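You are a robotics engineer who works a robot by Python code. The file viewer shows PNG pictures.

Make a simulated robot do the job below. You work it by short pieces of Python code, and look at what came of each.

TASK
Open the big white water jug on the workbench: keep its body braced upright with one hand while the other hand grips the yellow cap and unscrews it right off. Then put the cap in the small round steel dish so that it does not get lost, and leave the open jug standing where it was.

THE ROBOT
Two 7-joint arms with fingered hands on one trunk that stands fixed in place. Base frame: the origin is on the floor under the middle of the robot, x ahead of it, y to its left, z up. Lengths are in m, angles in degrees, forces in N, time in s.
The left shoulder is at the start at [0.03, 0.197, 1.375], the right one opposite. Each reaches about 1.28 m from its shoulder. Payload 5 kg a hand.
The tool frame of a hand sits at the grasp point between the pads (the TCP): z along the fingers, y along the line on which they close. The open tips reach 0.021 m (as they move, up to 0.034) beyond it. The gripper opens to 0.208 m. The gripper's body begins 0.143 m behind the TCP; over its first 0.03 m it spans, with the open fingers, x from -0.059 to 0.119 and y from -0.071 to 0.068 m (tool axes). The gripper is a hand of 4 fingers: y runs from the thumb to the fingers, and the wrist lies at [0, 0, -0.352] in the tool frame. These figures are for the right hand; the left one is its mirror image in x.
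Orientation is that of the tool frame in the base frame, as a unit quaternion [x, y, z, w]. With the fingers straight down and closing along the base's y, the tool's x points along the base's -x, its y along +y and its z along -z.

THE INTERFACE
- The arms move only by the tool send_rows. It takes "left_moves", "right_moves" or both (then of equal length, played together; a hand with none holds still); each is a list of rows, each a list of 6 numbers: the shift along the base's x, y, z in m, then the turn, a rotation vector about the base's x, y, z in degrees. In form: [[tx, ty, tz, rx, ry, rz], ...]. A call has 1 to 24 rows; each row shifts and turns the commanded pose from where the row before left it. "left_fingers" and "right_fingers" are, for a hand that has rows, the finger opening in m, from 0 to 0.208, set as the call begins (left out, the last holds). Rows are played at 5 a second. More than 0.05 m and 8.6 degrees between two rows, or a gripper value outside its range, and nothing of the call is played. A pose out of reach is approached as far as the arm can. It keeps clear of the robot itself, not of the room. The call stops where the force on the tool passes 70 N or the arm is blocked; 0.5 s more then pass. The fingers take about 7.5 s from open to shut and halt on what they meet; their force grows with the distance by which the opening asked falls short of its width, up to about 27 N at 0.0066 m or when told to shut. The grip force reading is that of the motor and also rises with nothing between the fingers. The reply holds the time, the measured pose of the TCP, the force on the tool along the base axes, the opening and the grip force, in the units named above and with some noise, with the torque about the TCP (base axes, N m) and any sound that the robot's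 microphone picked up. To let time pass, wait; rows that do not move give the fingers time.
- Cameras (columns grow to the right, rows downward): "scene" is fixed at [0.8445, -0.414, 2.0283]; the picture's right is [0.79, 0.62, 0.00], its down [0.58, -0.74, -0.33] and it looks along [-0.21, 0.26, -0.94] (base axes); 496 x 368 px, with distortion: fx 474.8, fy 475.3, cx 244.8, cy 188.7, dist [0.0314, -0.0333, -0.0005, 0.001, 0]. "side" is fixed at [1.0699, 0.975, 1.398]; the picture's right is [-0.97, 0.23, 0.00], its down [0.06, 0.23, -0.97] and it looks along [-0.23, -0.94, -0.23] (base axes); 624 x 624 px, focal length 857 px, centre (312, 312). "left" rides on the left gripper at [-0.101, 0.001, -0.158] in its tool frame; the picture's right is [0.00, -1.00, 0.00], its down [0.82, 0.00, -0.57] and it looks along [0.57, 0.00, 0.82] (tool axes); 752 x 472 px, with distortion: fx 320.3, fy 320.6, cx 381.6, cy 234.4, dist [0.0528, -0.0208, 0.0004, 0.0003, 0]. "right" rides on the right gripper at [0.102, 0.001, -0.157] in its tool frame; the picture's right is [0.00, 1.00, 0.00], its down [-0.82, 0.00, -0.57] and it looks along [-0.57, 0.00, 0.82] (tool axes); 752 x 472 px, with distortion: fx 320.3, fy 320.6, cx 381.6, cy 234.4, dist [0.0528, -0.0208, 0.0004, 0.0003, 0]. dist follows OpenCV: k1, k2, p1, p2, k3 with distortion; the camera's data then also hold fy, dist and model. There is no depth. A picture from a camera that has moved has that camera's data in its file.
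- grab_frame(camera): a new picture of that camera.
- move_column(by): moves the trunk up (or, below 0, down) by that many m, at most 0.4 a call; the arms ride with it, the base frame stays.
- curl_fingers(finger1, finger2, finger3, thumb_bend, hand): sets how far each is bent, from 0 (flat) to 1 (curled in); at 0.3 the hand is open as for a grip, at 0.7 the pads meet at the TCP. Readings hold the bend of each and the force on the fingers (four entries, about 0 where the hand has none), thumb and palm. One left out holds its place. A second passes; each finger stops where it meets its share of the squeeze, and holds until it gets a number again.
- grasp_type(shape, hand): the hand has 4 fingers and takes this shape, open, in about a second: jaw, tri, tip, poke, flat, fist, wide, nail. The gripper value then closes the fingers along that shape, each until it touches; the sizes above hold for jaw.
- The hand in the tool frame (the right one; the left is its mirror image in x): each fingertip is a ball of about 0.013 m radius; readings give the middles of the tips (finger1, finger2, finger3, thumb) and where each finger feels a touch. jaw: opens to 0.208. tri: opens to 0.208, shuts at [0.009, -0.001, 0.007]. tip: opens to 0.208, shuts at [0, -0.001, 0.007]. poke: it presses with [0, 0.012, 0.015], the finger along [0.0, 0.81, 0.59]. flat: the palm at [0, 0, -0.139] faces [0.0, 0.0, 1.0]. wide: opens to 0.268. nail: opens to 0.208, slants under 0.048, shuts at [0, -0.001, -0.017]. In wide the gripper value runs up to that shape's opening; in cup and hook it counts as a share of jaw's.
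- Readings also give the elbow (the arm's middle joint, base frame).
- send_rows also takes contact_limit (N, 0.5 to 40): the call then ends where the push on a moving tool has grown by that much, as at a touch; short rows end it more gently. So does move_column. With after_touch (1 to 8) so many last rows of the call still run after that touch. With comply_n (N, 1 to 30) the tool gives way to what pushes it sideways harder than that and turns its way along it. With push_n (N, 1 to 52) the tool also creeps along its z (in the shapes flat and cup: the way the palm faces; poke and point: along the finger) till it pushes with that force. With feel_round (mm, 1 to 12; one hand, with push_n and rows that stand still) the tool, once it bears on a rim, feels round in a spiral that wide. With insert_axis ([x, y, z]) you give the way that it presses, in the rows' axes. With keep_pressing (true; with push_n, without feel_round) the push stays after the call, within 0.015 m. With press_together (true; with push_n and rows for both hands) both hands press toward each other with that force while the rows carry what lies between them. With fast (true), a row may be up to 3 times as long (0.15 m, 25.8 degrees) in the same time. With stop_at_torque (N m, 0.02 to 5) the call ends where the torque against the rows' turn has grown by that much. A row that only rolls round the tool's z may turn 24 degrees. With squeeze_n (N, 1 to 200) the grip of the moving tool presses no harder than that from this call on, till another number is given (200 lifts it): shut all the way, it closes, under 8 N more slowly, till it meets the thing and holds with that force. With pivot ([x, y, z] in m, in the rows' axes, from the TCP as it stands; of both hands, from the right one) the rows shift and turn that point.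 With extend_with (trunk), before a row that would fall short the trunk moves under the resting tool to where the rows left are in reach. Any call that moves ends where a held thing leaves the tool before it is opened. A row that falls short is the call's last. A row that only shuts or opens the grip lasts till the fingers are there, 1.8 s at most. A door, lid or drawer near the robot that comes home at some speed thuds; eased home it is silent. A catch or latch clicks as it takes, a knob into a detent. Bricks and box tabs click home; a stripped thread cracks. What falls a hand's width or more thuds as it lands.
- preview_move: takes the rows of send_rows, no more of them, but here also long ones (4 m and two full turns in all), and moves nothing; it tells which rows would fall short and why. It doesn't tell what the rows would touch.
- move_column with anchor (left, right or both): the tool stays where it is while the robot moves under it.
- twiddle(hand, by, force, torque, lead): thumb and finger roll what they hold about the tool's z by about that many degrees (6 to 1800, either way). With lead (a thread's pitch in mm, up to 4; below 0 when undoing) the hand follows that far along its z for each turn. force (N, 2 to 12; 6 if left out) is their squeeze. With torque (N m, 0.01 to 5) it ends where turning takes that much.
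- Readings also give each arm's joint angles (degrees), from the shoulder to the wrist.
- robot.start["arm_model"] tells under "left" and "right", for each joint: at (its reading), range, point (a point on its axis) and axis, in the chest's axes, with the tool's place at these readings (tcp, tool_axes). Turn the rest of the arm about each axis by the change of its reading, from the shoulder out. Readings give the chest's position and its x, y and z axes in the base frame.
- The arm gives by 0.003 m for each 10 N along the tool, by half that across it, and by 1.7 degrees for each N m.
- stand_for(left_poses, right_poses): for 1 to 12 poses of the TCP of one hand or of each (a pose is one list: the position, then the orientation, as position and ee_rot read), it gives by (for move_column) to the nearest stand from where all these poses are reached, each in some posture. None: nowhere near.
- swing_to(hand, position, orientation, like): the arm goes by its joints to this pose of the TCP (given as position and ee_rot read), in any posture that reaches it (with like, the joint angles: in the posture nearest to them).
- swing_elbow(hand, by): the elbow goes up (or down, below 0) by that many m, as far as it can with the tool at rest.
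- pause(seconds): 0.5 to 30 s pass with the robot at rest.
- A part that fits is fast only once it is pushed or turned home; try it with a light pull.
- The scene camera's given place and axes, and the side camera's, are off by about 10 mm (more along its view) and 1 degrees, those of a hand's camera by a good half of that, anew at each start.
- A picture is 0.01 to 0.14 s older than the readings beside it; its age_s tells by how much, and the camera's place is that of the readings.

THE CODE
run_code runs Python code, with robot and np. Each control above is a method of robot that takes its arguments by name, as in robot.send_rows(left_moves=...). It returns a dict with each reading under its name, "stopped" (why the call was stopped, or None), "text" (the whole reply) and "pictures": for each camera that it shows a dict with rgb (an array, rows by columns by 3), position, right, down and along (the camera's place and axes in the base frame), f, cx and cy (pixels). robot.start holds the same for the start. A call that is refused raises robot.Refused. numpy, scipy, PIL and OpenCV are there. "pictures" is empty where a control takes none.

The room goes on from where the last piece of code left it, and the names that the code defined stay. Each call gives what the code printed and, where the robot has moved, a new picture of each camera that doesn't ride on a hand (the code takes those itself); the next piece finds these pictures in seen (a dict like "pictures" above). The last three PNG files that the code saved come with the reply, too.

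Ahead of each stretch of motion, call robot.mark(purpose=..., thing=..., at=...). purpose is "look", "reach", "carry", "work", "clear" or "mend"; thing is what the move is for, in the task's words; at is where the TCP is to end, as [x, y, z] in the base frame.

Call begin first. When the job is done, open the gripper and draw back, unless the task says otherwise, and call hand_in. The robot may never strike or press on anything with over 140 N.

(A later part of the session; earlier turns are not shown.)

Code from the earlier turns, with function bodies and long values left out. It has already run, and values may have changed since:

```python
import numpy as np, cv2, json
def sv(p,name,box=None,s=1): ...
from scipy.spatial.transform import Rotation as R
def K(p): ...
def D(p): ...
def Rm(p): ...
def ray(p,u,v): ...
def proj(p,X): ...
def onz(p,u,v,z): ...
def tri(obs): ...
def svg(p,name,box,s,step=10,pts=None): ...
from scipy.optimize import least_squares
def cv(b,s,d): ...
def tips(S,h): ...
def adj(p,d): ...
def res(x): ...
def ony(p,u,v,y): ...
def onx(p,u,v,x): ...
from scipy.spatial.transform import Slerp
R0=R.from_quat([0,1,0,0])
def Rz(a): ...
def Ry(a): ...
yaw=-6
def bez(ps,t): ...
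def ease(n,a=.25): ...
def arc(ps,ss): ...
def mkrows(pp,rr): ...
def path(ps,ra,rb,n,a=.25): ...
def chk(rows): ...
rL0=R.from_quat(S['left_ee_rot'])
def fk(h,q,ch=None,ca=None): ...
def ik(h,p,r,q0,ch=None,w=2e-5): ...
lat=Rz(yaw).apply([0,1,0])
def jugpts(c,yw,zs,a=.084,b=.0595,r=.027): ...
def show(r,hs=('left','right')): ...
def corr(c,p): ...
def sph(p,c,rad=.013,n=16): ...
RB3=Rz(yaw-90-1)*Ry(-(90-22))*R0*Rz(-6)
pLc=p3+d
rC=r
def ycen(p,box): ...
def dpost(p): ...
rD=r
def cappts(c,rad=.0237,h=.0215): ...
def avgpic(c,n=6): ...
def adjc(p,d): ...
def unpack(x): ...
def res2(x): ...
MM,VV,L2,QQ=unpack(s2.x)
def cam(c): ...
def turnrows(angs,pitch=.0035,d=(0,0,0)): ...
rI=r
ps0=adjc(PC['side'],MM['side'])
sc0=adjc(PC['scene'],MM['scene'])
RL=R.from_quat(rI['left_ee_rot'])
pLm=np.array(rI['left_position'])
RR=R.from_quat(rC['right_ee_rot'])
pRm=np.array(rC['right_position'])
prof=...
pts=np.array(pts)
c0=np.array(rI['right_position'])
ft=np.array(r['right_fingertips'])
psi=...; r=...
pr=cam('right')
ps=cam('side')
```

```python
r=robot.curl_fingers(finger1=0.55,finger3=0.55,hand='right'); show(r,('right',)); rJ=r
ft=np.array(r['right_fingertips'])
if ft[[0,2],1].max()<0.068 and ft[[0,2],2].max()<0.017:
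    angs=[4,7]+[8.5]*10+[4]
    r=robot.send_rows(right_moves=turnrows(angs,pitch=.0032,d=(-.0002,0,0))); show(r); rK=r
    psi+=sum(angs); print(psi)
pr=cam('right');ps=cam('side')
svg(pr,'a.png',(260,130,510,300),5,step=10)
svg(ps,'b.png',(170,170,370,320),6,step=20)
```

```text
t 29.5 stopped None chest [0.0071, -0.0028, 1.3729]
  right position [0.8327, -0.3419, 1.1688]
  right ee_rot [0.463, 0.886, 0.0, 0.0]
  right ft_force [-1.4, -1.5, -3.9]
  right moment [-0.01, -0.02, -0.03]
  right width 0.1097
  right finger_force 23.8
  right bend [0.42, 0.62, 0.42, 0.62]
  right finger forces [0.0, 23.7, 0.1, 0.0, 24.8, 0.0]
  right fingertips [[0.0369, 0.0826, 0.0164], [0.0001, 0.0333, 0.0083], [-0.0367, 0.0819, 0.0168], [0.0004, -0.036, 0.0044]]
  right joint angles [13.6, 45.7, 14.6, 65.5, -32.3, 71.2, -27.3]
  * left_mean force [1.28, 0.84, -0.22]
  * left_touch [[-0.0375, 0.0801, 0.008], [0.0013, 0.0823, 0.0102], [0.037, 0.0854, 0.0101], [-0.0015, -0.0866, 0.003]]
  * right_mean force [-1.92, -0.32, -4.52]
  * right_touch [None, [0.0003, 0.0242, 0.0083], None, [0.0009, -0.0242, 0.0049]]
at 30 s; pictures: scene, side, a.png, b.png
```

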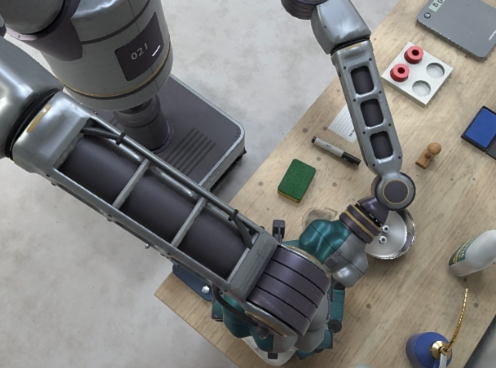

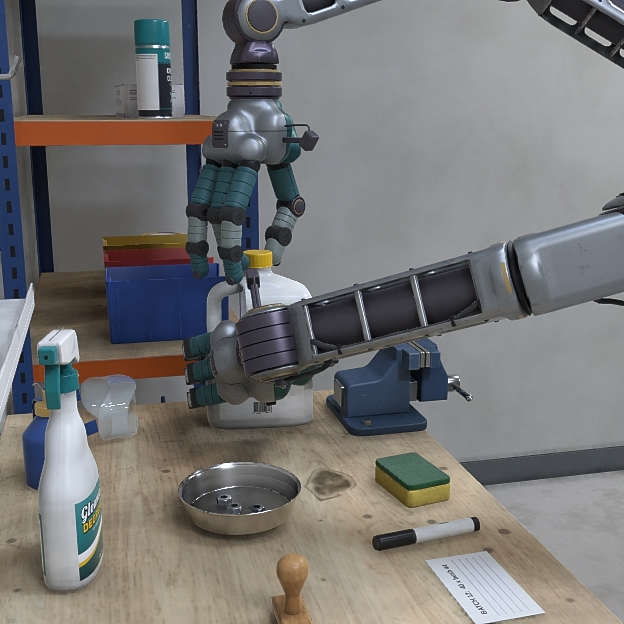

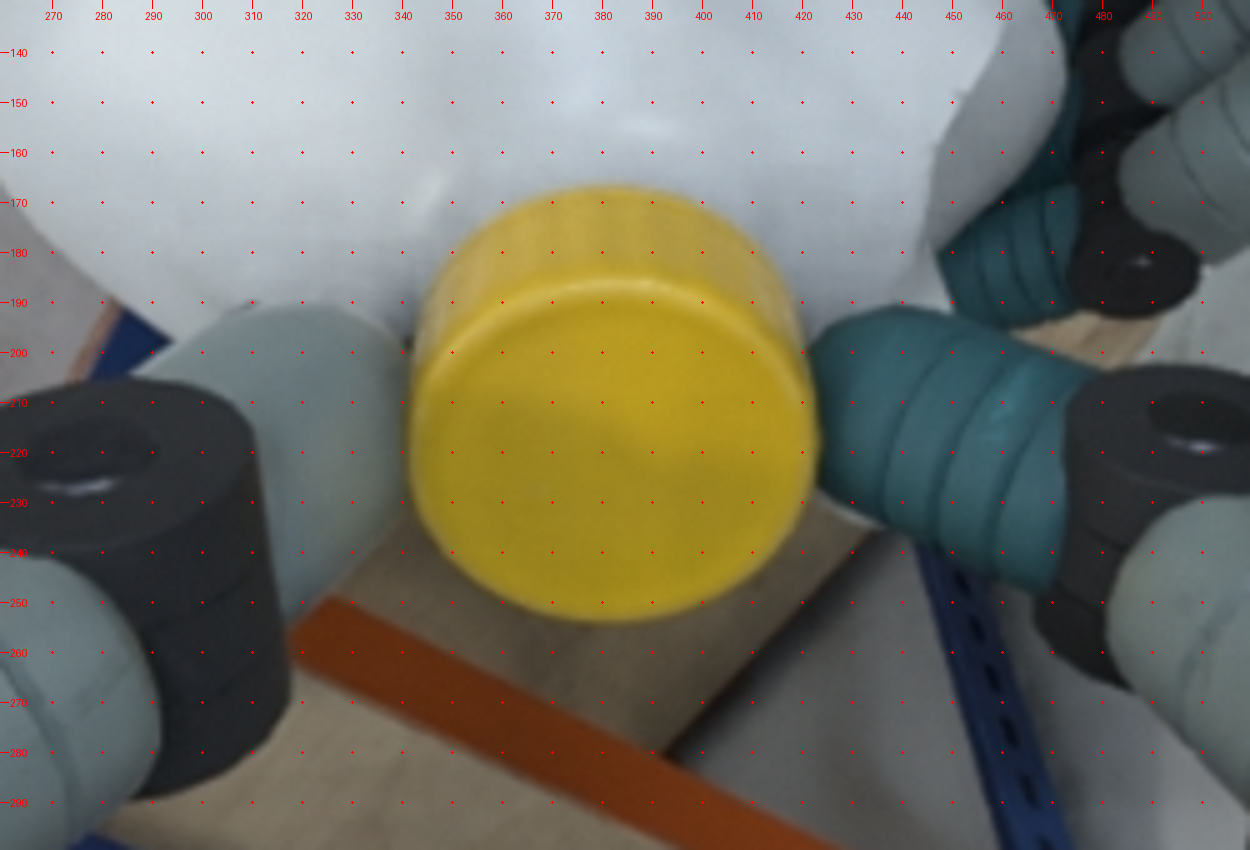

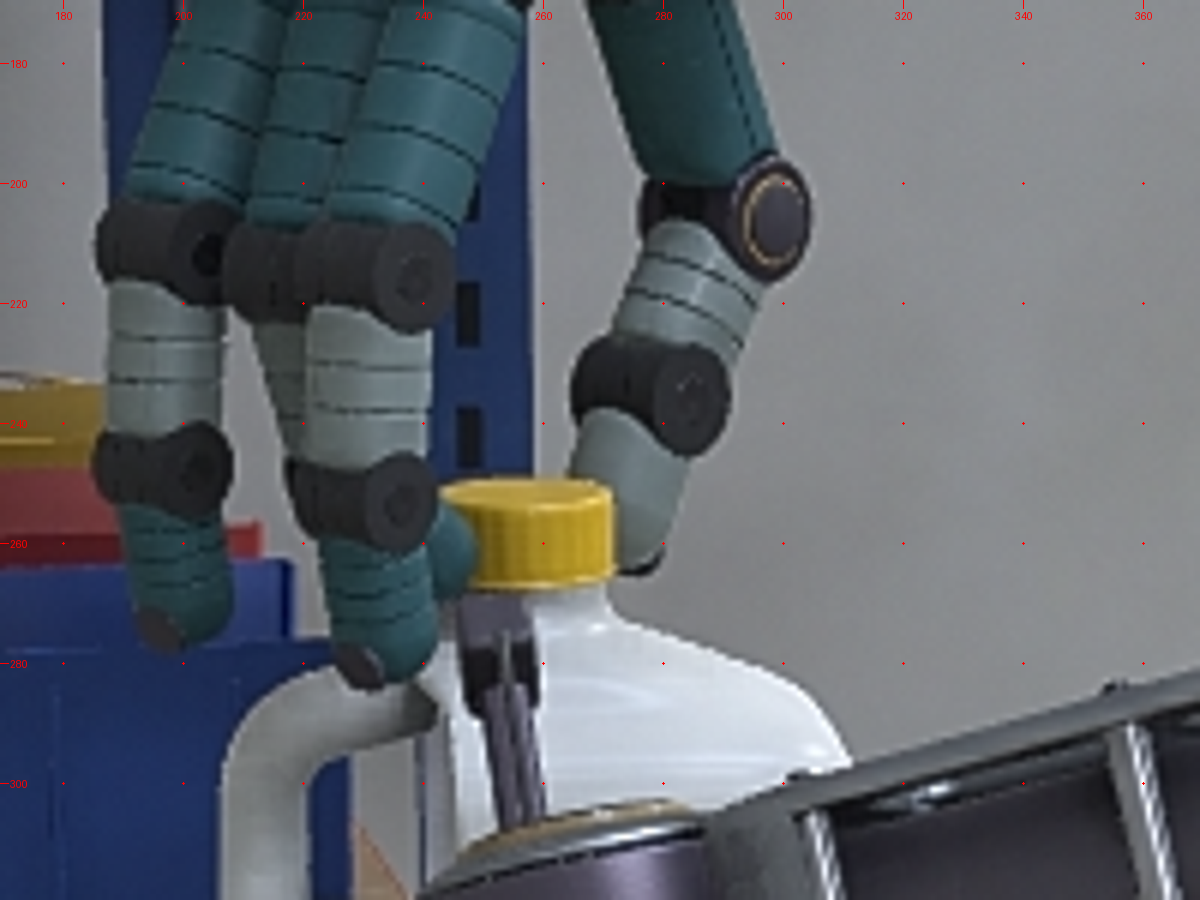

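```python
angs=[4,7]+[8.5]*10+[4]
r=robot.send_rows(right_moves=turnrows(angs,pitch=.0032,d=(-.0002,0,0))); show(r); rK=r
psi+=sum(angs); print(psi)
pr=cam('right');ps=cam('side')
svg(pr,'a.png',(260,130,510,300),5,step=10)
svg(ps,'b.png',(170,170,370,320),6,step=20)
```

```text
t 33.1 stopped None chest [0.0066, -0.0027, 1.3725]
  left position [0.8352, -0.3142, 0.9937]
  left ee_rot [0.59, 0.582, -0.44, 0.346]
  left ft_force [0.1, -0.2, -0.7]
  left moment [0.16, 0.09, 0.04]
  left width 0.162
  left finger_force 26.4
  left bend [0.4, 0.39, 0.38, 0.38]
  left finger forces [6.4, 9.1, 9.0, 0.0, 24.1, 0.1]
  left fingertips [[-0.0363, 0.0901, 0.008], [0.0004, 0.0934, 0.0091], [0.0369, 0.0948, 0.0088], [-0.0001, -0.1003, 0.0061]]
  left joint angles [9.9, 98.3, 53.9, 39.6, -9.7, 59.1, -3.3]
  right position [0.8315, -0.3402, 1.1708]
  right ee_rot [-0.382, 0.924, 0.001, -0.001]
  right ft_force [1.1, 0.7, -0.6]
  right moment [-0.01, 0.02, 0.01]
  right width 0.1078
  right finger_force 25.0
  right bend [0.43, 0.62, 0.43, 0.62]
  right finger forces [0.0, 24.9, 0.1, 0.1, 25.1, 0.0]
  right fingertips [[0.0374, 0.0804, 0.017], [0.0001, 0.0333, 0.0083], [-0.0371, 0.0815, 0.0163], [0.0004, -0.036, 0.0044]]
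  right joint angles [21.9, 48.4, 31.5, 65.3, -44.8, 76.2, -121.3]
  * left_touch [[-0.0363, 0.0792, 0.0088], [0.0009, 0.0826, 0.0101], [0.0365, 0.0841, 0.0118], [-0.0022, -0.088, 0.0029]]
  * right_touch [None, [0.0015, 0.0235, 0.0088], None, [0.001, -0.0238, 0.0051]]
  * right joints allow a turn about the tool's z of [340.0, -50.0]
45.0
at 33 s; pictures: scene, side, a.png, b.png
```

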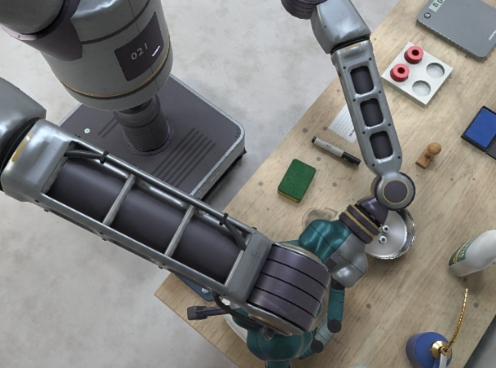

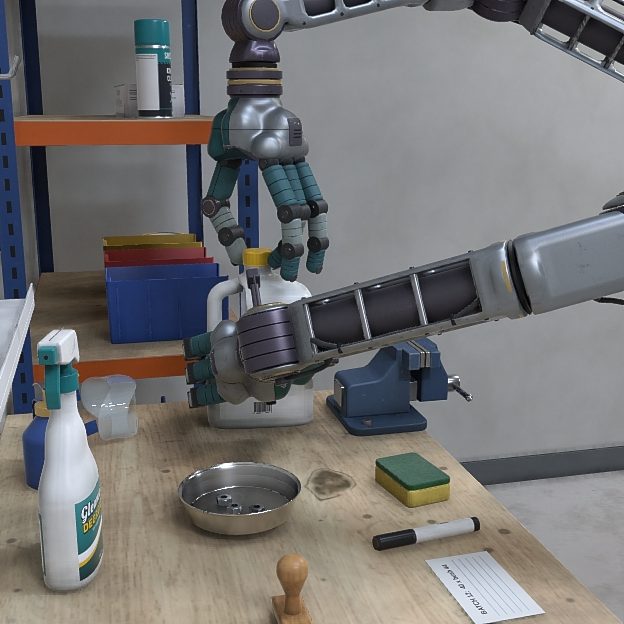

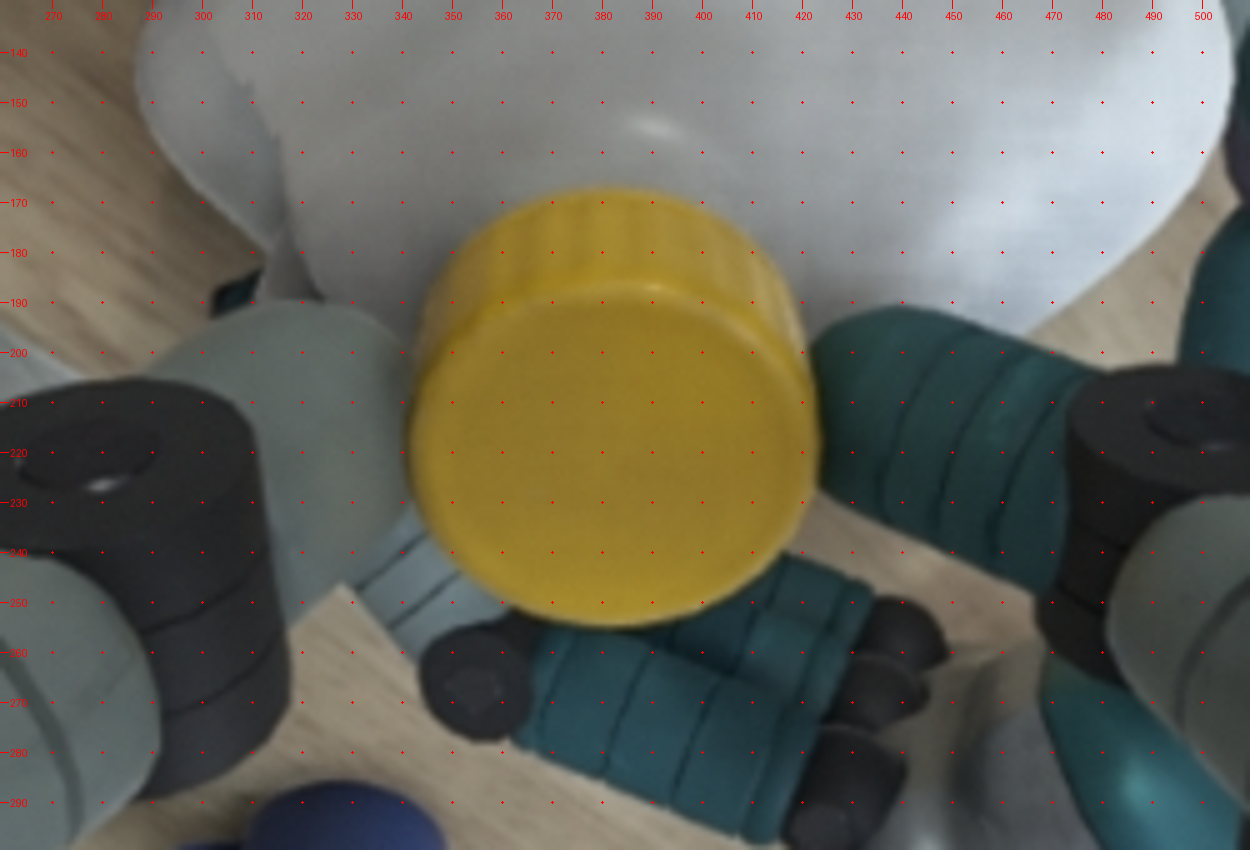

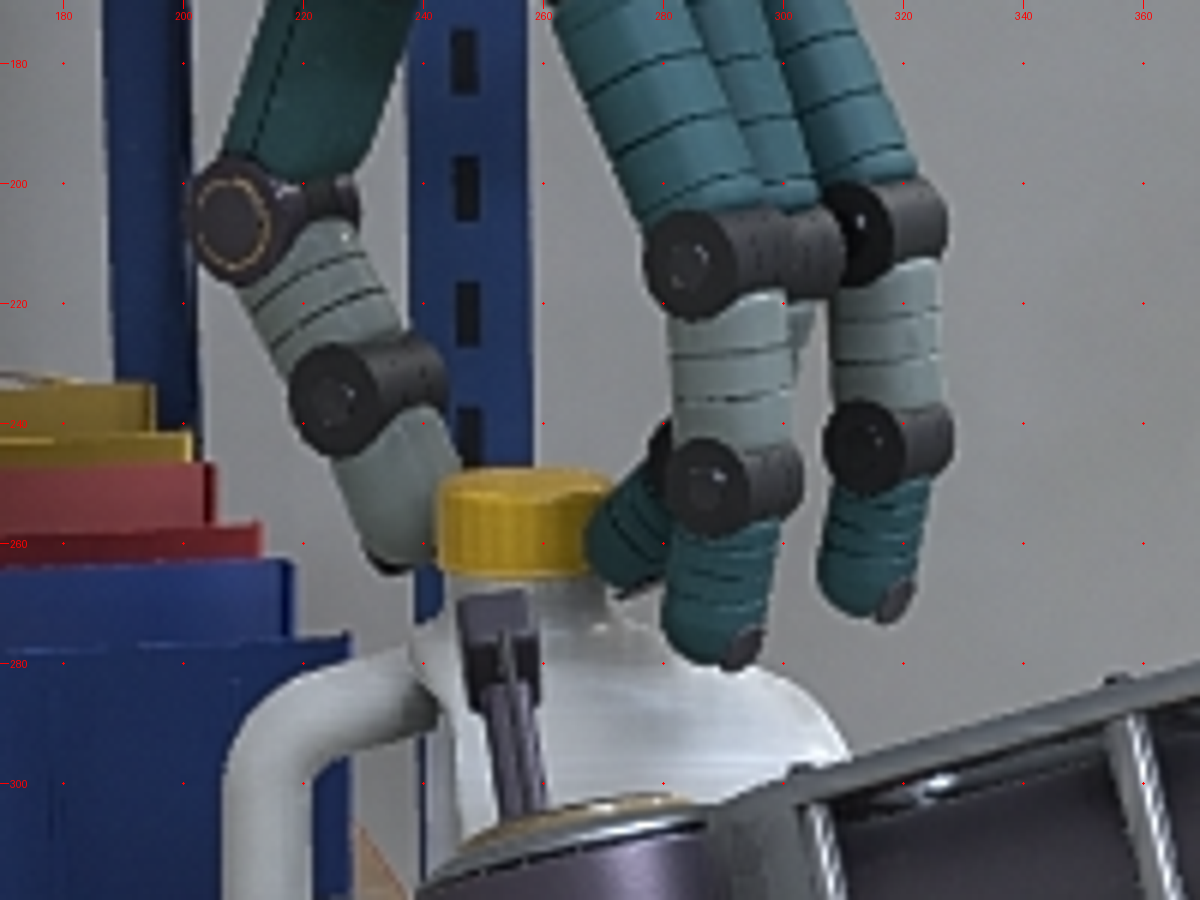

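```python
robot.mark(purpose='carry',thing='yellow cap',at=[.8315,-.340,1.221])
r=robot.send_rows(right_moves=[[0,0,.003,0,0,0],[0,0,.004,0,0,0]]+[[0,0,.005,0,0,0]]*8+[[0,0,.003,0,0,0]],contact_limit=7); show(r); rL=r
pr=cam('right');ps=cam('side')
svg(pr,'a.png',(0,0,752,472),2,step=40)
svg(ps,'b.png',(170,150,370,320),6,step=20)
```

```text
t 35.7 stopped None chest [0.0074, -0.0015, 1.3735]
  left position [0.8352, -0.3142, 0.9938]
  left ee_rot [0.59, 0.582, -0.44, 0.346]
  left ft_force [0.8, 0.2, -0.2]
  left moment [0.14, 0.07, 0.08]
  left width 0.162
  left finger_force 26.9
  left bend [0.4, 0.39, 0.38, 0.38]
  left finger forces [6.5, 9.3, 9.1, 0.0, 24.0, 0.0]
  left fingertips [[-0.0363, 0.0901, 0.008], [0.0004, 0.0934, 0.0091], [0.0369, 0.0948, 0.0088], [-0.0001, -0.1003, 0.0061]]
  left joint angles [9.9, 98.3, 53.9, 39.5, -9.7, 59.1, -3.4]
  right position [0.8307, -0.3413, 1.2198]
  right ee_rot [-0.382, 0.924, 0.001, -0.001]
  right ft_force [0.1, 0.3, 0.1]
  right moment [0.01, -0.01, 0.0]
  right width 0.1078
  right finger_force 24.9
  right bend [0.43, 0.62, 0.43, 0.62]
  right finger forces [0.0, 24.9, 0.0, 0.0, 24.8, 0.0]
  right fingertips [[0.0374, 0.0804, 0.017], [0.0001, 0.0333, 0.0083], [-0.0371, 0.0815, 0.0163], [0.0004, -0.036, 0.0044]]
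  right joint angles [21.1, 46.7, 33.3, 62.5, -44.4, 80.8, -122.1]
  * left_touch [[-0.0375, 0.0786, 0.008], [0.001, 0.0828, 0.0097], [0.0369, 0.0855, 0.0122], [-0.001, -0.0871, 0.003]]
  * right_touch [None, [0.0006, 0.0244, 0.0084], None, [0.0007, -0.0239, 0.0055]]
  * right joints allow a turn about the tool's z of [340.0, -50.0]
at 36 s; pictures: scene, side, a.png, b.png
```

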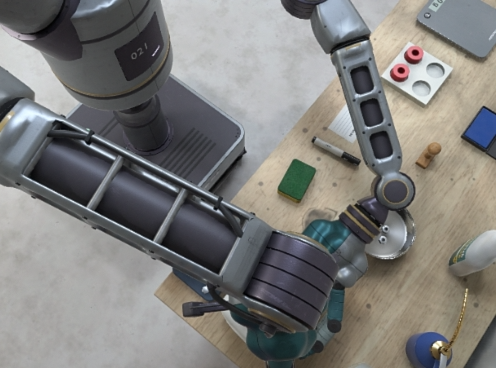

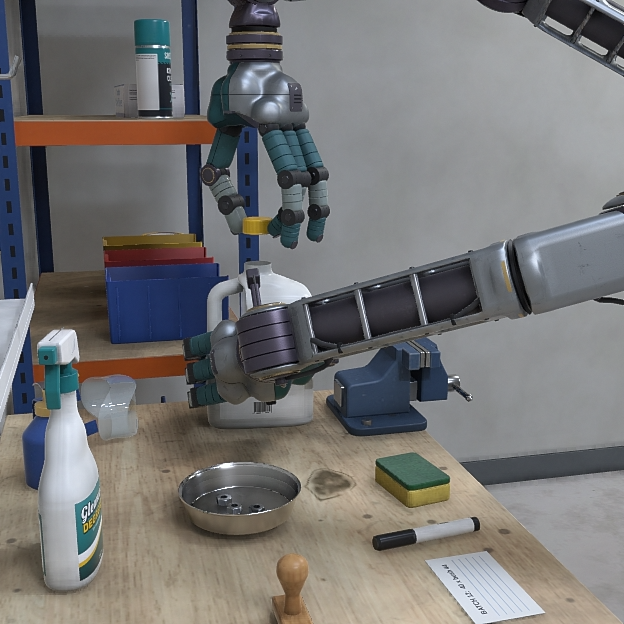

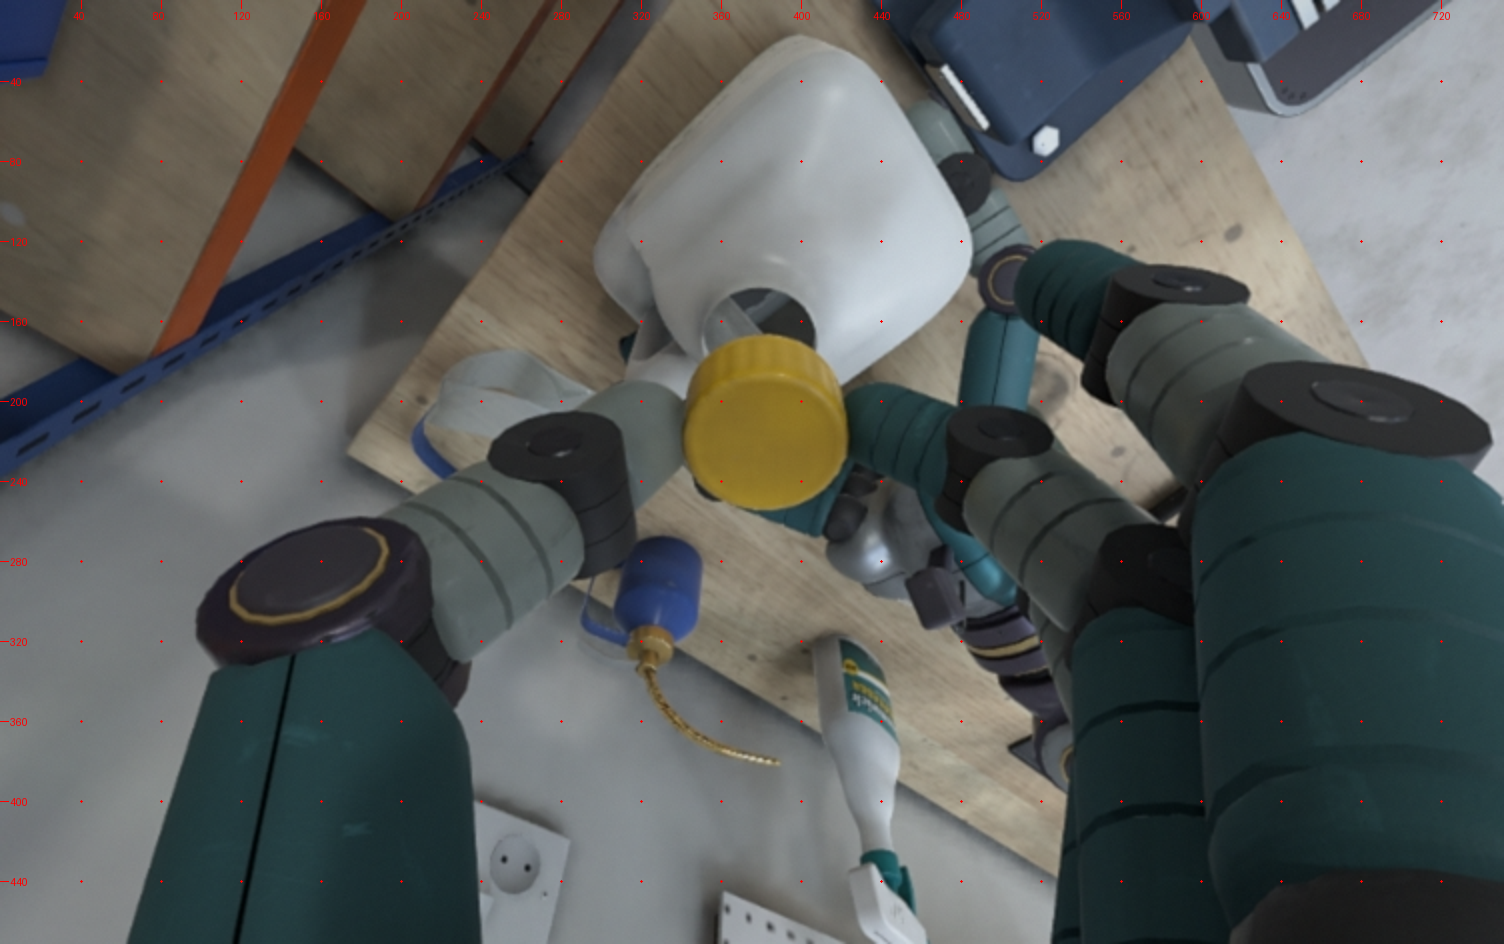

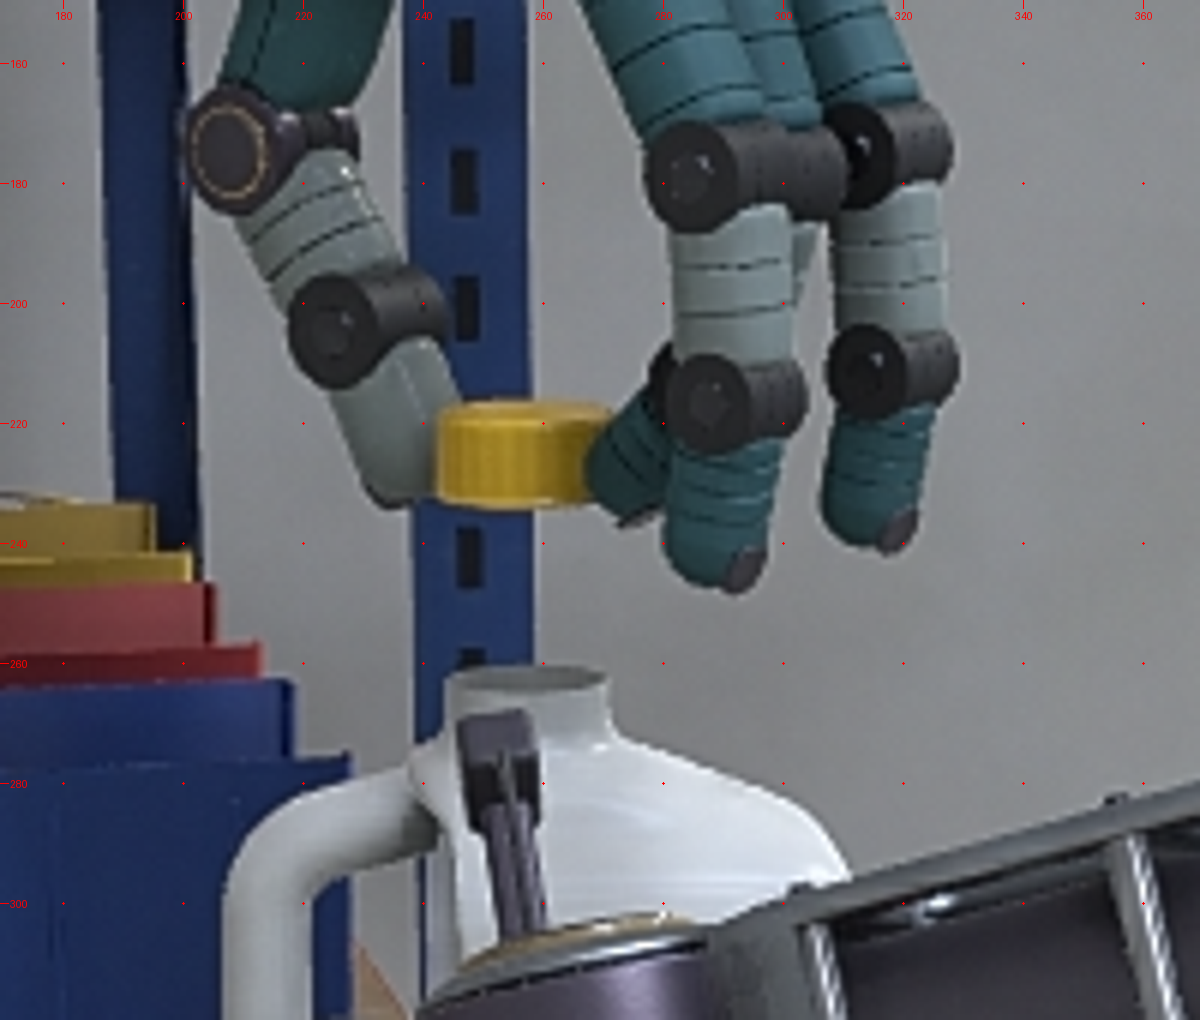

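```python
pEnd=np.array([.66,.21,1.21])
rEnd=Slerp([0,1],R.concatenate([RB3,rL0]))(.45)
n=19; ss=ease(n,.3)
pp=arc([pLc,pLc+.20*lat+[0,0,.05],[.80,.02,1.14],pEnd],ss)
sl=Slerp([0,1],R.concatenate([RB3,rEnd])); rr=[sl(float(np.clip((s-.18)/.82,0,1))) for s in ss]
ro=[[0.]*6]*4+mkrows(pp,rr); chk(ro)
hp=np.array([[.037,.117,.008],[0,-.119,.006],[.063,0,-.2],[-.124,0,-.184],[0,0,-.352]])
for p_,r_ in list(zip(pp,rr))[::2]: print(p_.round(3),[list(map(float,x)) for x in (p_+r_.apply(hp)).round(2)])
pv=robot.preview_move(left_moves=ro); print(pv['text'])
assert 'every row is in reach' in pv['text']
robot.mark(purpose='clear',thing='white water jug',at=[float(x) for x in pEnd])
r=robot.send_rows(left_moves=ro,left_fingers=0.2); show(r); rM=r
psc=cam('scene');ps=cam('side');pr=cam('right')
svg(psc,'a.png',(335,180,435,275),10,step=10)
svg(ps,'b.png',(165,440,315,550),8,step=10)
svg(ps,'c.png',(170,200,350,450),4,step=20,pts=jugpts(L2['cap'],yaw,[.905,1.012,1.10]))
```

```text
23 rows max 0.0419 4.1
[ 0.836 -0.315  0.992] [[0.95, -0.32, 0.94], [0.72, -0.31, 1.0], [0.85, -0.11, 1.01], [0.86, -0.19, 1.18], [0.88, 0.01, 1.12]]
[ 0.838 -0.292  0.998] [[0.95, -0.29, 0.95], [0.72, -0.29, 1.01], [0.86, -0.08, 1.02], [0.87, -0.17, 1.18], [0.88, 0.03, 1.13]]
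[ 0.84  -0.24   1.014] [[0.95, -0.24, 0.97], [0.72, -0.24, 1.02], [0.86, -0.03, 1.03], [0.87, -0.12, 1.2], [0.88, 0.08, 1.15]]
[ 0.836 -0.165  1.042] [[0.95, -0.16, 0.99], [0.72, -0.17, 1.06], [0.84, 0.04, 1.07], [0.86, -0.05, 1.23], [0.86, 0.15, 1.19]]
[ 0.821 -0.09   1.075] [[0.93, -0.07, 1.02], [0.7, -0.11, 1.09], [0.81, 0.12, 1.12], [0.85, 0.01, 1.27], [0.82, 0.22, 1.24]]
[ 0.796 -0.017  1.109] [[0.9, 0.02, 1.05], [0.68, -0.05, 1.13], [0.77, 0.18, 1.17], [0.83, 0.07, 1.31], [0.78, 0.28, 1.3]]
[0.763 0.052 1.142] [[0.85, 0.1, 1.08], [0.66, 0.01, 1.17], [0.72, 0.24, 1.22], [0.8, 0.13, 1.35], [0.73, 0.33, 1.36]]
[0.723 0.119 1.173] [[0.8, 0.18, 1.11], [0.62, 0.06, 1.2], [0.66, 0.3, 1.27], [0.76, 0.19, 1.38], [0.67, 0.37, 1.41]]
[0.687 0.173 1.196] [[0.76, 0.25, 1.13], [0.59, 0.11, 1.23], [0.62, 0.34, 1.3], [0.73, 0.23, 1.41], [0.63, 0.41, 1.45]]
[0.665 0.203 1.208] [[0.73, 0.29, 1.14], [0.58, 0.13, 1.24], [0.59, 0.36, 1.32], [0.71, 0.25, 1.42], [0.6, 0.42, 1.47]]
every row is in reach
left fingertips at the last pose, as now bent (base frame): [[0.751, 0.24, 1.199], [0.729, 0.26, 1.176], [0.707, 0.28, 1.155], [0.585, 0.148, 1.239]]
t 42.7 stopped None chest [0.006, 0.0003, 1.3723]
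  left position [0.6565, 0.2093, 1.2125]
  left ee_rot [0.364, 0.865, -0.272, 0.214]
  left ft_force [0.0, -0.4, 0.4]
  left moment [0.0, 0.03, -0.03]
  left width 0.1991
  left finger_force 0.1
  left bend [0.31, 0.31, 0.32, 0.32]
  left finger forces [0.1, 0.1, 0.1, 0.0, 0.0, 0.0]
  left fingertips [[-0.0365, 0.1122, 0.0088], [0.0, 0.1138, 0.0078], [0.037, 0.113, 0.0084], [0.0, -0.1164, 0.0049]]
  left joint angles [56.5, 30.2, 50.3, 107.0, -2.8, 46.1, 32.6]
  right position [0.831, -0.3396, 1.2227]
  right ee_rot [-0.382, 0.924, -0.002, 0.003]
  right ft_force [0.2, -0.4, 0.3]
  right moment [-0.08, -0.01, 0.04]
  right width 0.1078
  right finger_force 24.7
  right bend [0.43, 0.62, 0.43, 0.62]
  right finger forces [0.1, 24.9, 0.0, 0.1, 24.7, 0.0]
  right fingertips [[0.0374, 0.0804, 0.017], [0.0001, 0.0333, 0.0083], [-0.0371, 0.0815, 0.0163], [0.0004, -0.036, 0.0044]]
  right joint angles [21.3, 46.6, 33.3, 62.7, -44.4, 80.2, -122.1]
  * right_touch [None, [0.0019, 0.0241, 0.0085], None, [0.0014, -0.0237, 0.0048]]
  * left joints allow a turn about the tool's z of [250.0, -160.0]
at 43 s; pictures: scene, side, a.png, b.png, c.png
```

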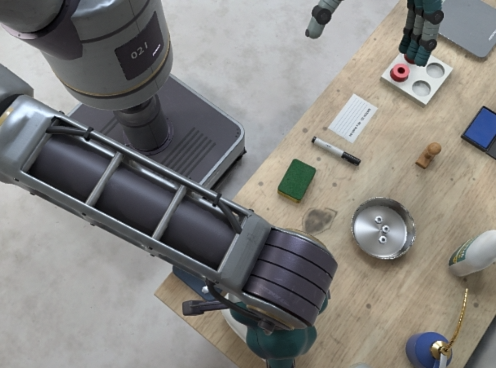

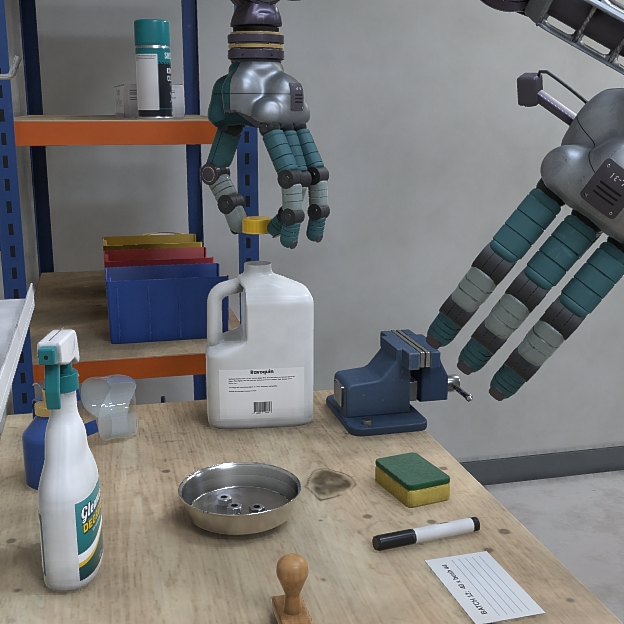

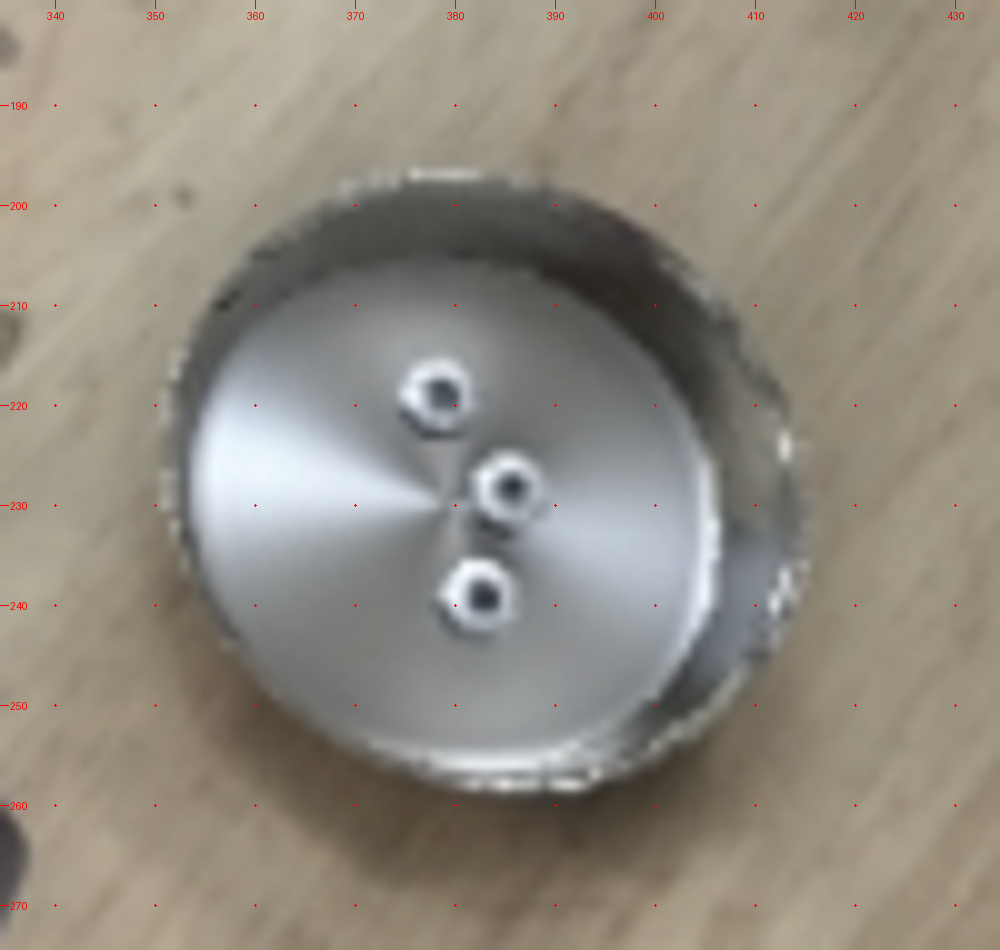

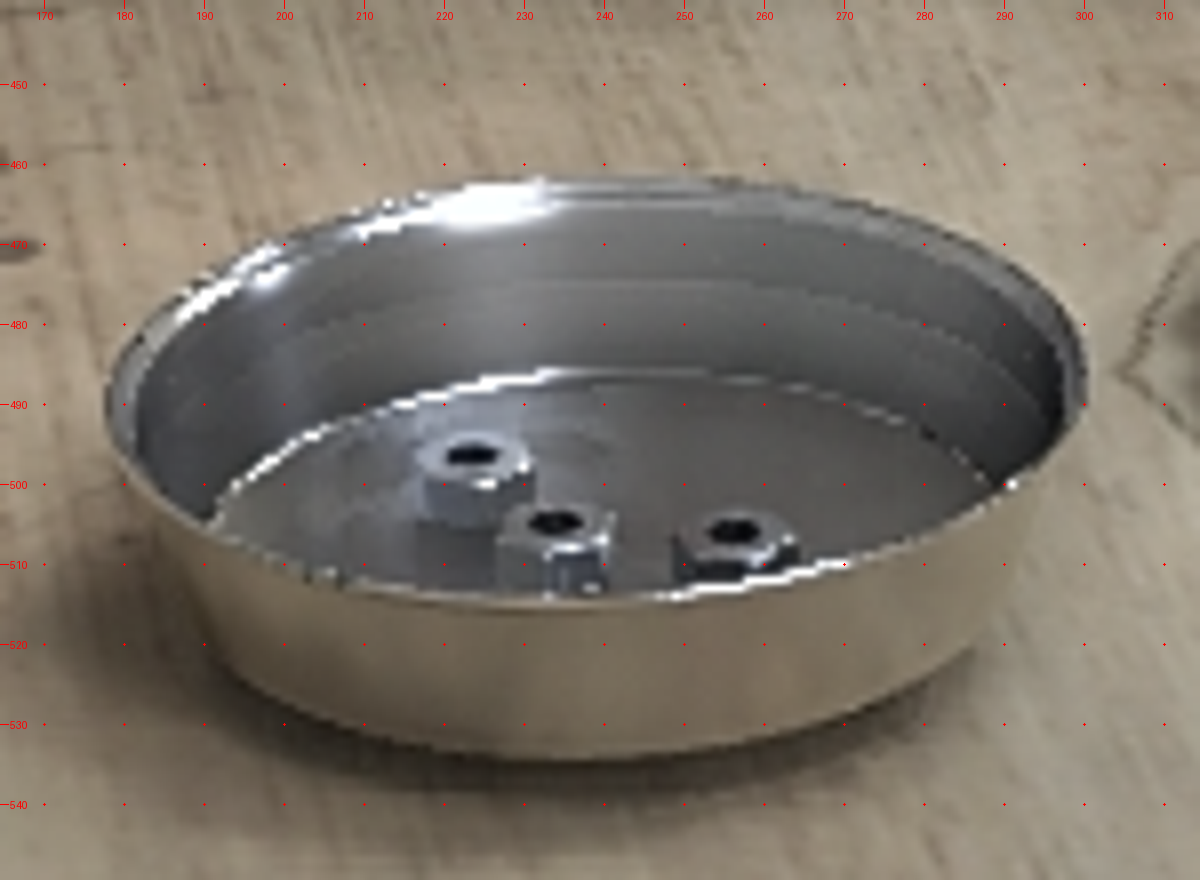

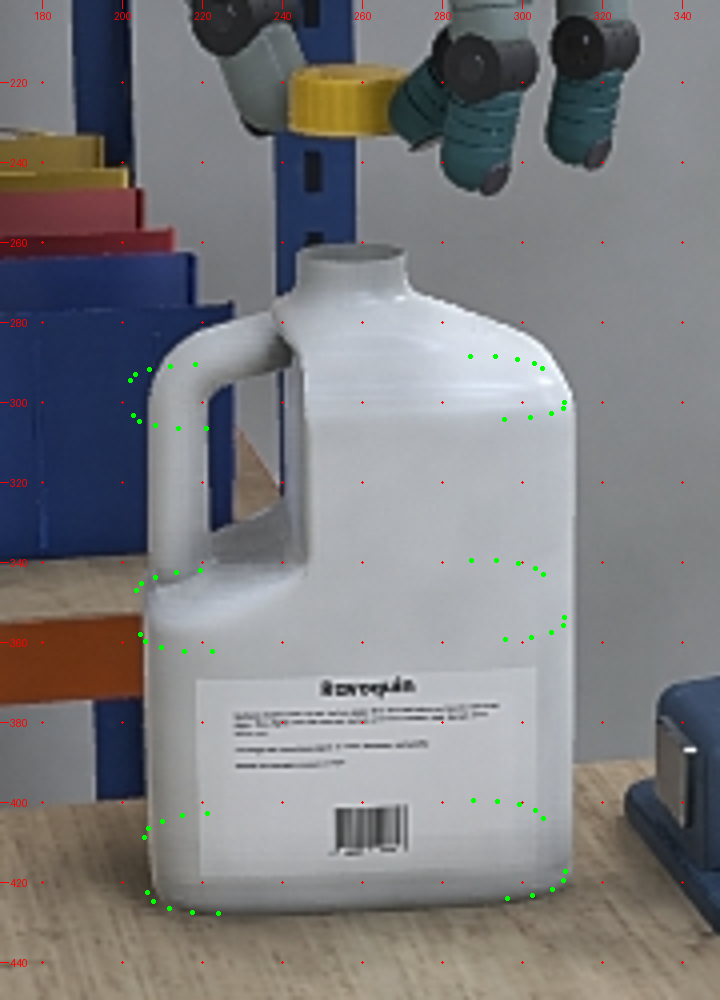

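```python
def fitc(obs,z0):
    def f(a):
        return [np.hypot(*(onz(p,u,v,a[2])[:2]-a[:2]))-a[3] for p,u,v in obs]
    s=least_squares(f,[.92,0,z0,.07]); return s.x,np.abs(s.fun).max()
rim,e=fitc([(psc,*uv) for uv in [(350.6,226),(379,196.3),(415.3,232),(387,259),(360,204.5),(404,207),(358,245.5),(406,251.5)]]+[(ps,*uv) for uv in [(177.4,489),(300.6,486),(240,461.5),(240,515.5),(200,469),(280,468)]],.94); print(rim,e)
flo,e=fitc([(psc,*uv) for uv in [(353.6,228),(378,205),(406,232),(383,256.3),(360,212),(397,212.5),(400,249)]]+[(ps,*uv) for uv in [(240,486),(191,503.5),(205,493),(280,493.5),(288,499.5)]],.91); print(flo,e)
nuts=np.array([L2[k] for k in ('n1','n2','n3')])
RR=R.from_quat(rM['right_ee_rot']);pRm=np.array(rM['right_position'])
print('cap bottom/top in tool',pRm[2]-ony(ps,257,233.2,pRm[1]+.023)[2],pRm[2]-ony(ps,257,217.5,pRm[1])[2])
# finger joint places from the earlier side view (tool x = 0 plane)
def inplane(p,r_,u,v,x=0):
    Rr=R.from_quat(r_['right_ee_rot']);o,d=ray(p,u,v);o=Rr.inv().apply(o-np.array(r_['right_position']));d=Rr.inv().apply(d);return o+d*(x-o[0])/d[0]
print('thumb dip',inplane(ps,rL,225,205,-.016),'finger dip(0.072)',inplane(ps,rD,300,203.5,-.015),'thumb dip(.072)',inplane(ps,rD,225.7,204.4,-.016))
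```

```text
[0.92117805 0.00273249 0.93958758 0.07568068] 0.0018531412033714334
[0.92126015 0.00302059 0.91150011 0.06332053] 0.0006455916226317665
cap bottom/top in tool 0.01635664461905817 -0.004865960926026425
thumb dip [-0.016      -0.04928303 -0.02585947] finger dip(0.072) [-0.015       0.0702025  -0.01920416] thumb dip(.072) [-0.016      -0.0635065  -0.02519811]
at 43 s; pictures: none, as the robot has not moved
```

```python
from scipy.optimize import minimize
dc=np.array([.9212,.0029]); zf=.9115
wall=np.r_[np.linspace([.063,zf],[.0708,.937],14),np.linspace([.072,.9385],[.0757,.9396],4)]
def clear(x,y,ps_,h,tx=0,ty=0,op=.003,verbose=False):
    rot=Rz(ps_)*R0*R.from_rotvec([tx,ty,0],degrees=True); tcp=np.array([x,y,zf+.0175+h]); out={}
    segs={'f':([0,.0333+op,.008],[0,.059+op*.7,-.015],.0125),'t':([0,-.036-op,.0045],[0,-.051-op*.7,-.026],.0145)}
    for k,(a,b,rad) in segs.items():
        pts=tcp+rot.apply(np.linspace(a,b,12)); rz=np.c_[np.hypot(*(pts[:,:2]-dc).T),pts[:,2]]
        out[k]=np.linalg.norm(rz[:,None]-wall[None],axis=2).min()-rad
        dn=np.maximum(np.linalg.norm(pts[:,None,:2]-nuts[None,:,:2],axis=2)-.0095,0); dz=np.maximum(pts[:,2:3]-.9205,0)
        out[k+'n']=np.hypot(dn,dz).min()-rad
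    c=tcp+rot.apply([0,0,.0175])
    out['cn']=np.linalg.norm(nuts[:,:2]-c[:2],axis=1).min()-.0095-.0232
    out['cw']=.063-np.linalg.norm(c[:2]-dc)-.0232
    if verbose: print({k:round(float(v),4) for k,v in out.items()})
    return min(out.values())
for h in (0,.003,.005,.008,.011):
  for ps_ in (25,35,45,55):
    s=minimize(lambda a:-clear(a[0],a[1],ps_,h),[.904,-.02],method='Nelder-Mead',options=dict(initial_simplex=[[.904,-.02],[.908,-.02],[.904,-.024]],xatol=1e-5,fatol=1e-6))
    print(h,ps_,s.x.round(4),round(-s.fun,4),end=' '); clear(*s.x,ps_,h,verbose=True)
```

```text
0 25 [ 0.898  -0.0134] -0.0018 {'f': -0.0018, 'fn': -0.0018, 't': -0.0018, 'tn': 0.0179, 'cn': 0.0024, 'cw': 0.0114}
0 35 [ 0.9036 -0.0157] -0.0007 {'f': -0.0007, 'fn': -0.0007, 't': -0.0007, 'tn': 0.0116, 'cn': 0.002, 'cw': 0.0142}
0 45 [ 0.9068 -0.0188] -0.0009 {'f': -0.0009, 'fn': 0.0041, 't': -0.0009, 'tn': 0.0084, 'cn': -0.0009, 'cw': 0.0137}
0 55 [ 0.9089 -0.0233] -0.002 {'f': -0.002, 'fn': 0.0116, 't': -0.002, 'tn': 0.0076, 'cn': -0.002, 'cw': 0.0108}
0.003 25 [ 0.8972 -0.0132] -0.0005 {'f': -0.0005, 'fn': -0.0005, 't': -0.0004, 'tn': 0.0187, 'cn': 0.0023, 'cw': 0.0109}
0.003 35 [ 0.9028 -0.0157] 0.0006 {'f': 0.0006, 'fn': 0.0006, 't': 0.0006, 'tn': 0.0125, 'cn': 0.0029, 'cw': 0.0136}
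0.003 45 [ 0.9056 -0.0192] 0.0003 {'f': 0.0003, 'fn': 0.0056, 't': 0.0003, 'tn': 0.0096, 'cn': 0.0003, 'cw': 0.0128}
0.003 55 [ 0.9078 -0.0238] -0.0008 {'f': -0.0008, 'fn': 0.0129, 't': -0.0008, 'tn': 0.0087, 'cn': -0.0008, 'cw': 0.0099}
0.005 25 [ 0.8968 -0.0128] 0.0006 {'f': 0.0006, 'fn': 0.0006, 't': 0.0006, 'tn': 0.0191, 'cn': 0.002, 'cw': 0.0108}
0.005 35 [ 0.9023 -0.0155] 0.0016 {'f': 0.0016, 'fn': 0.0016, 't': 0.0016, 'tn': 0.0131, 'cn': 0.0033, 'cw': 0.0134}
0.005 45 [ 0.9048 -0.0193] 0.0012 {'f': 0.0012, 'fn': 0.0068, 't': 0.0012, 'tn': 0.0105, 'cn': 0.0012, 'cw': 0.0122}
0.005 55 [ 0.907  -0.0241] -0.0 {'f': -0.0, 'fn': 0.014, 't': -0.0, 'tn': 0.0096, 'cn': -0.0, 'cw': 0.0093}
0.008 25 [ 0.8957 -0.0125] 0.0019 {'f': 0.0019, 'fn': 0.003, 't': 0.0019, 'tn': 0.0204, 'cn': 0.0019, 'cw': 0.01}
0.008 35 [ 0.9018 -0.015 ] 0.0032 {'f': 0.0032, 'fn': 0.0032, 't': 0.0032, 'tn': 0.0139, 'cn': 0.0036, 'cw': 0.0135}
0.008 45 [ 0.9035 -0.0194] 0.0024 {'f': 0.0024, 'fn': 0.0089, 't': 0.0024, 'tn': 0.0121, 'cn': 0.0024, 'cw': 0.0113}
0.008 55 [ 0.9058 -0.0244] 0.0012 {'f': 0.0012, 'fn': 0.0158, 't': 0.0012, 'tn': 0.0111, 'cn': 0.0012, 'cw': 0.0085}
0.011 25 [ 0.8934 -0.0126] 0.0025 {'f': 0.0025, 'fn': 0.0066, 't': 0.0025, 'tn': 0.023, 'cn': 0.0025, 'cw': 0.0079}
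0.011 35 [ 0.8997 -0.0154] 0.0041 {'f': 0.0041, 'fn': 0.0067, 't': 0.0041, 'tn': 0.0164, 'cn': 0.0041, 'cw': 0.0116}
0.011 45 [ 0.9023 -0.0196] 0.0036 {'f': 0.0036, 'fn': 0.0113, 't': 0.0036, 'tn': 0.0139, 'cn': 0.0036, 'cw': 0.0104}
0.011 55 [ 0.9047 -0.0246] 0.0024 {'f': 0.0024, 'fn': 0.0178, 't': 0.0024, 'tn': 0.0129, 'cn': 0.0024, 'cw': 0.0077}
at 43 s; pictures: none, as the robot has not moved
```

```python
spot=np.array([.9028,-.0165,.985]); psiD=38
pc=np.array([.8309,-.3403,1.2212])
ro,pp,rr=path([pc,[.86,-.15,1.245],[.903,-.0165,1.14],spot],Rz(psi)*R0,Rz(psiD)*R0,16,a=.3); chk(ro)
pv=robot.preview_move(right_moves=ro+[[0,0,-.055,0,0,0]]); print(pv['text'])
assert 'every row is in reach' in pv['text']
robot.mark(purpose='carry',thing='yellow cap',at=[.9028,-.0165,.931])
r=robot.curl_fingers(finger1=0.0,finger3=0.0,hand='right'); show(r,('right',))
assert r['right_finger forces'][1]>10
r=robot.send_rows(right_moves=ro); show(r,('right',)); rN=r
pr=cam('right');ps=cam('side')
def circ(c,z,rad,n=36): return np.array([[c[0]+rad*np.cos(t),c[1]+rad*np.sin(t),z] for t in np.linspace(0,2*np.pi,n,endpoint=False)])
tcp=np.array(r['right_position'])
ov=np.r_[circ(dc,.9396,.0757),circ(dc,zf,.063),nuts]
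svg(pr,'a.png',(220,60,560,320),4,step=20,pts=np.r_[ov,circ(tcp,zf,.023,20)])
svg(ps,'b.png',(160,350,400,560),5,step=20,pts=ov)
```

```text
16 rows max 0.0378 0.57
every row is in reach
right fingertips at the last pose, as now bent (base frame): [[0.824, 0.024, 0.913], [0.883, 0.009, 0.922], [0.883, 0.07, 0.913], [0.926, -0.045, 0.925]]
t 44.4 stopped None chest [0.0059, 0.0003, 1.3723]
  right position [0.8322, -0.3406, 1.222]
  right ee_rot [-0.382, 0.924, -0.002, 0.003]
  right ft_force [0.3, -0.4, 0.0]
  right moment [-0.03, 0.0, -0.01]
  right width 0.1527
  right finger_force 24.9
  right bend [0.23, 0.62, 0.23, 0.62]
  right finger forces [0.1, 24.9, 0.0, 0.0, 24.8, 0.0]
  right fingertips [[0.0362, 0.1285, 0.0023], [0.0001, 0.0333, 0.0083], [-0.0364, 0.1278, 0.0019], [0.0004, -0.036, 0.0044]]
  right joint angles [21.4, 46.6, 33.3, 62.8, -44.4, 80.1, -122.2]
  * left_mean force [-0.13, -0.07, 0.07]
  * right_mean force [-0.05, -0.1, 0.26]
  * right_touch [None, [0.0007, 0.024, 0.0077], None, [0.001, -0.0241, 0.0054]]
t 48.7 stopped None chest [0.007, 0.0026, 1.3735]
  right position [0.9044, -0.0179, 0.9852]
  right ee_rot [-0.326, 0.945, 0.001, 0.0]
  right ft_force [1.0, 0.2, 0.3]
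  right moment [0.01, 0.01, -0.01]
  right width 0.1528
  right finger_force 24.8
  right bend [0.23, 0.62, 0.23, 0.62]
  right finger forces [0.0, 24.8, 0.0, 0.1, 24.6, 0.1]
  right fingertips [[0.0362, 0.1285, 0.0023], [0.0001, 0.0333, 0.0083], [-0.0364, 0.1278, 0.0019], [0.0004, -0.036, 0.0044]]
  right joint angles [-0.4, 77.2, 27.9, 43.8, -50.0, 72.5, -99.3]
  * right_touch [None, [0.0006, 0.0238, 0.008], None, [0.0012, -0.0233, 0.0047]]
  * right joints allow a turn about the tool's z of [290.0, -70.0]
at 49 s; pictures: scene, side, a.png, b.png
```

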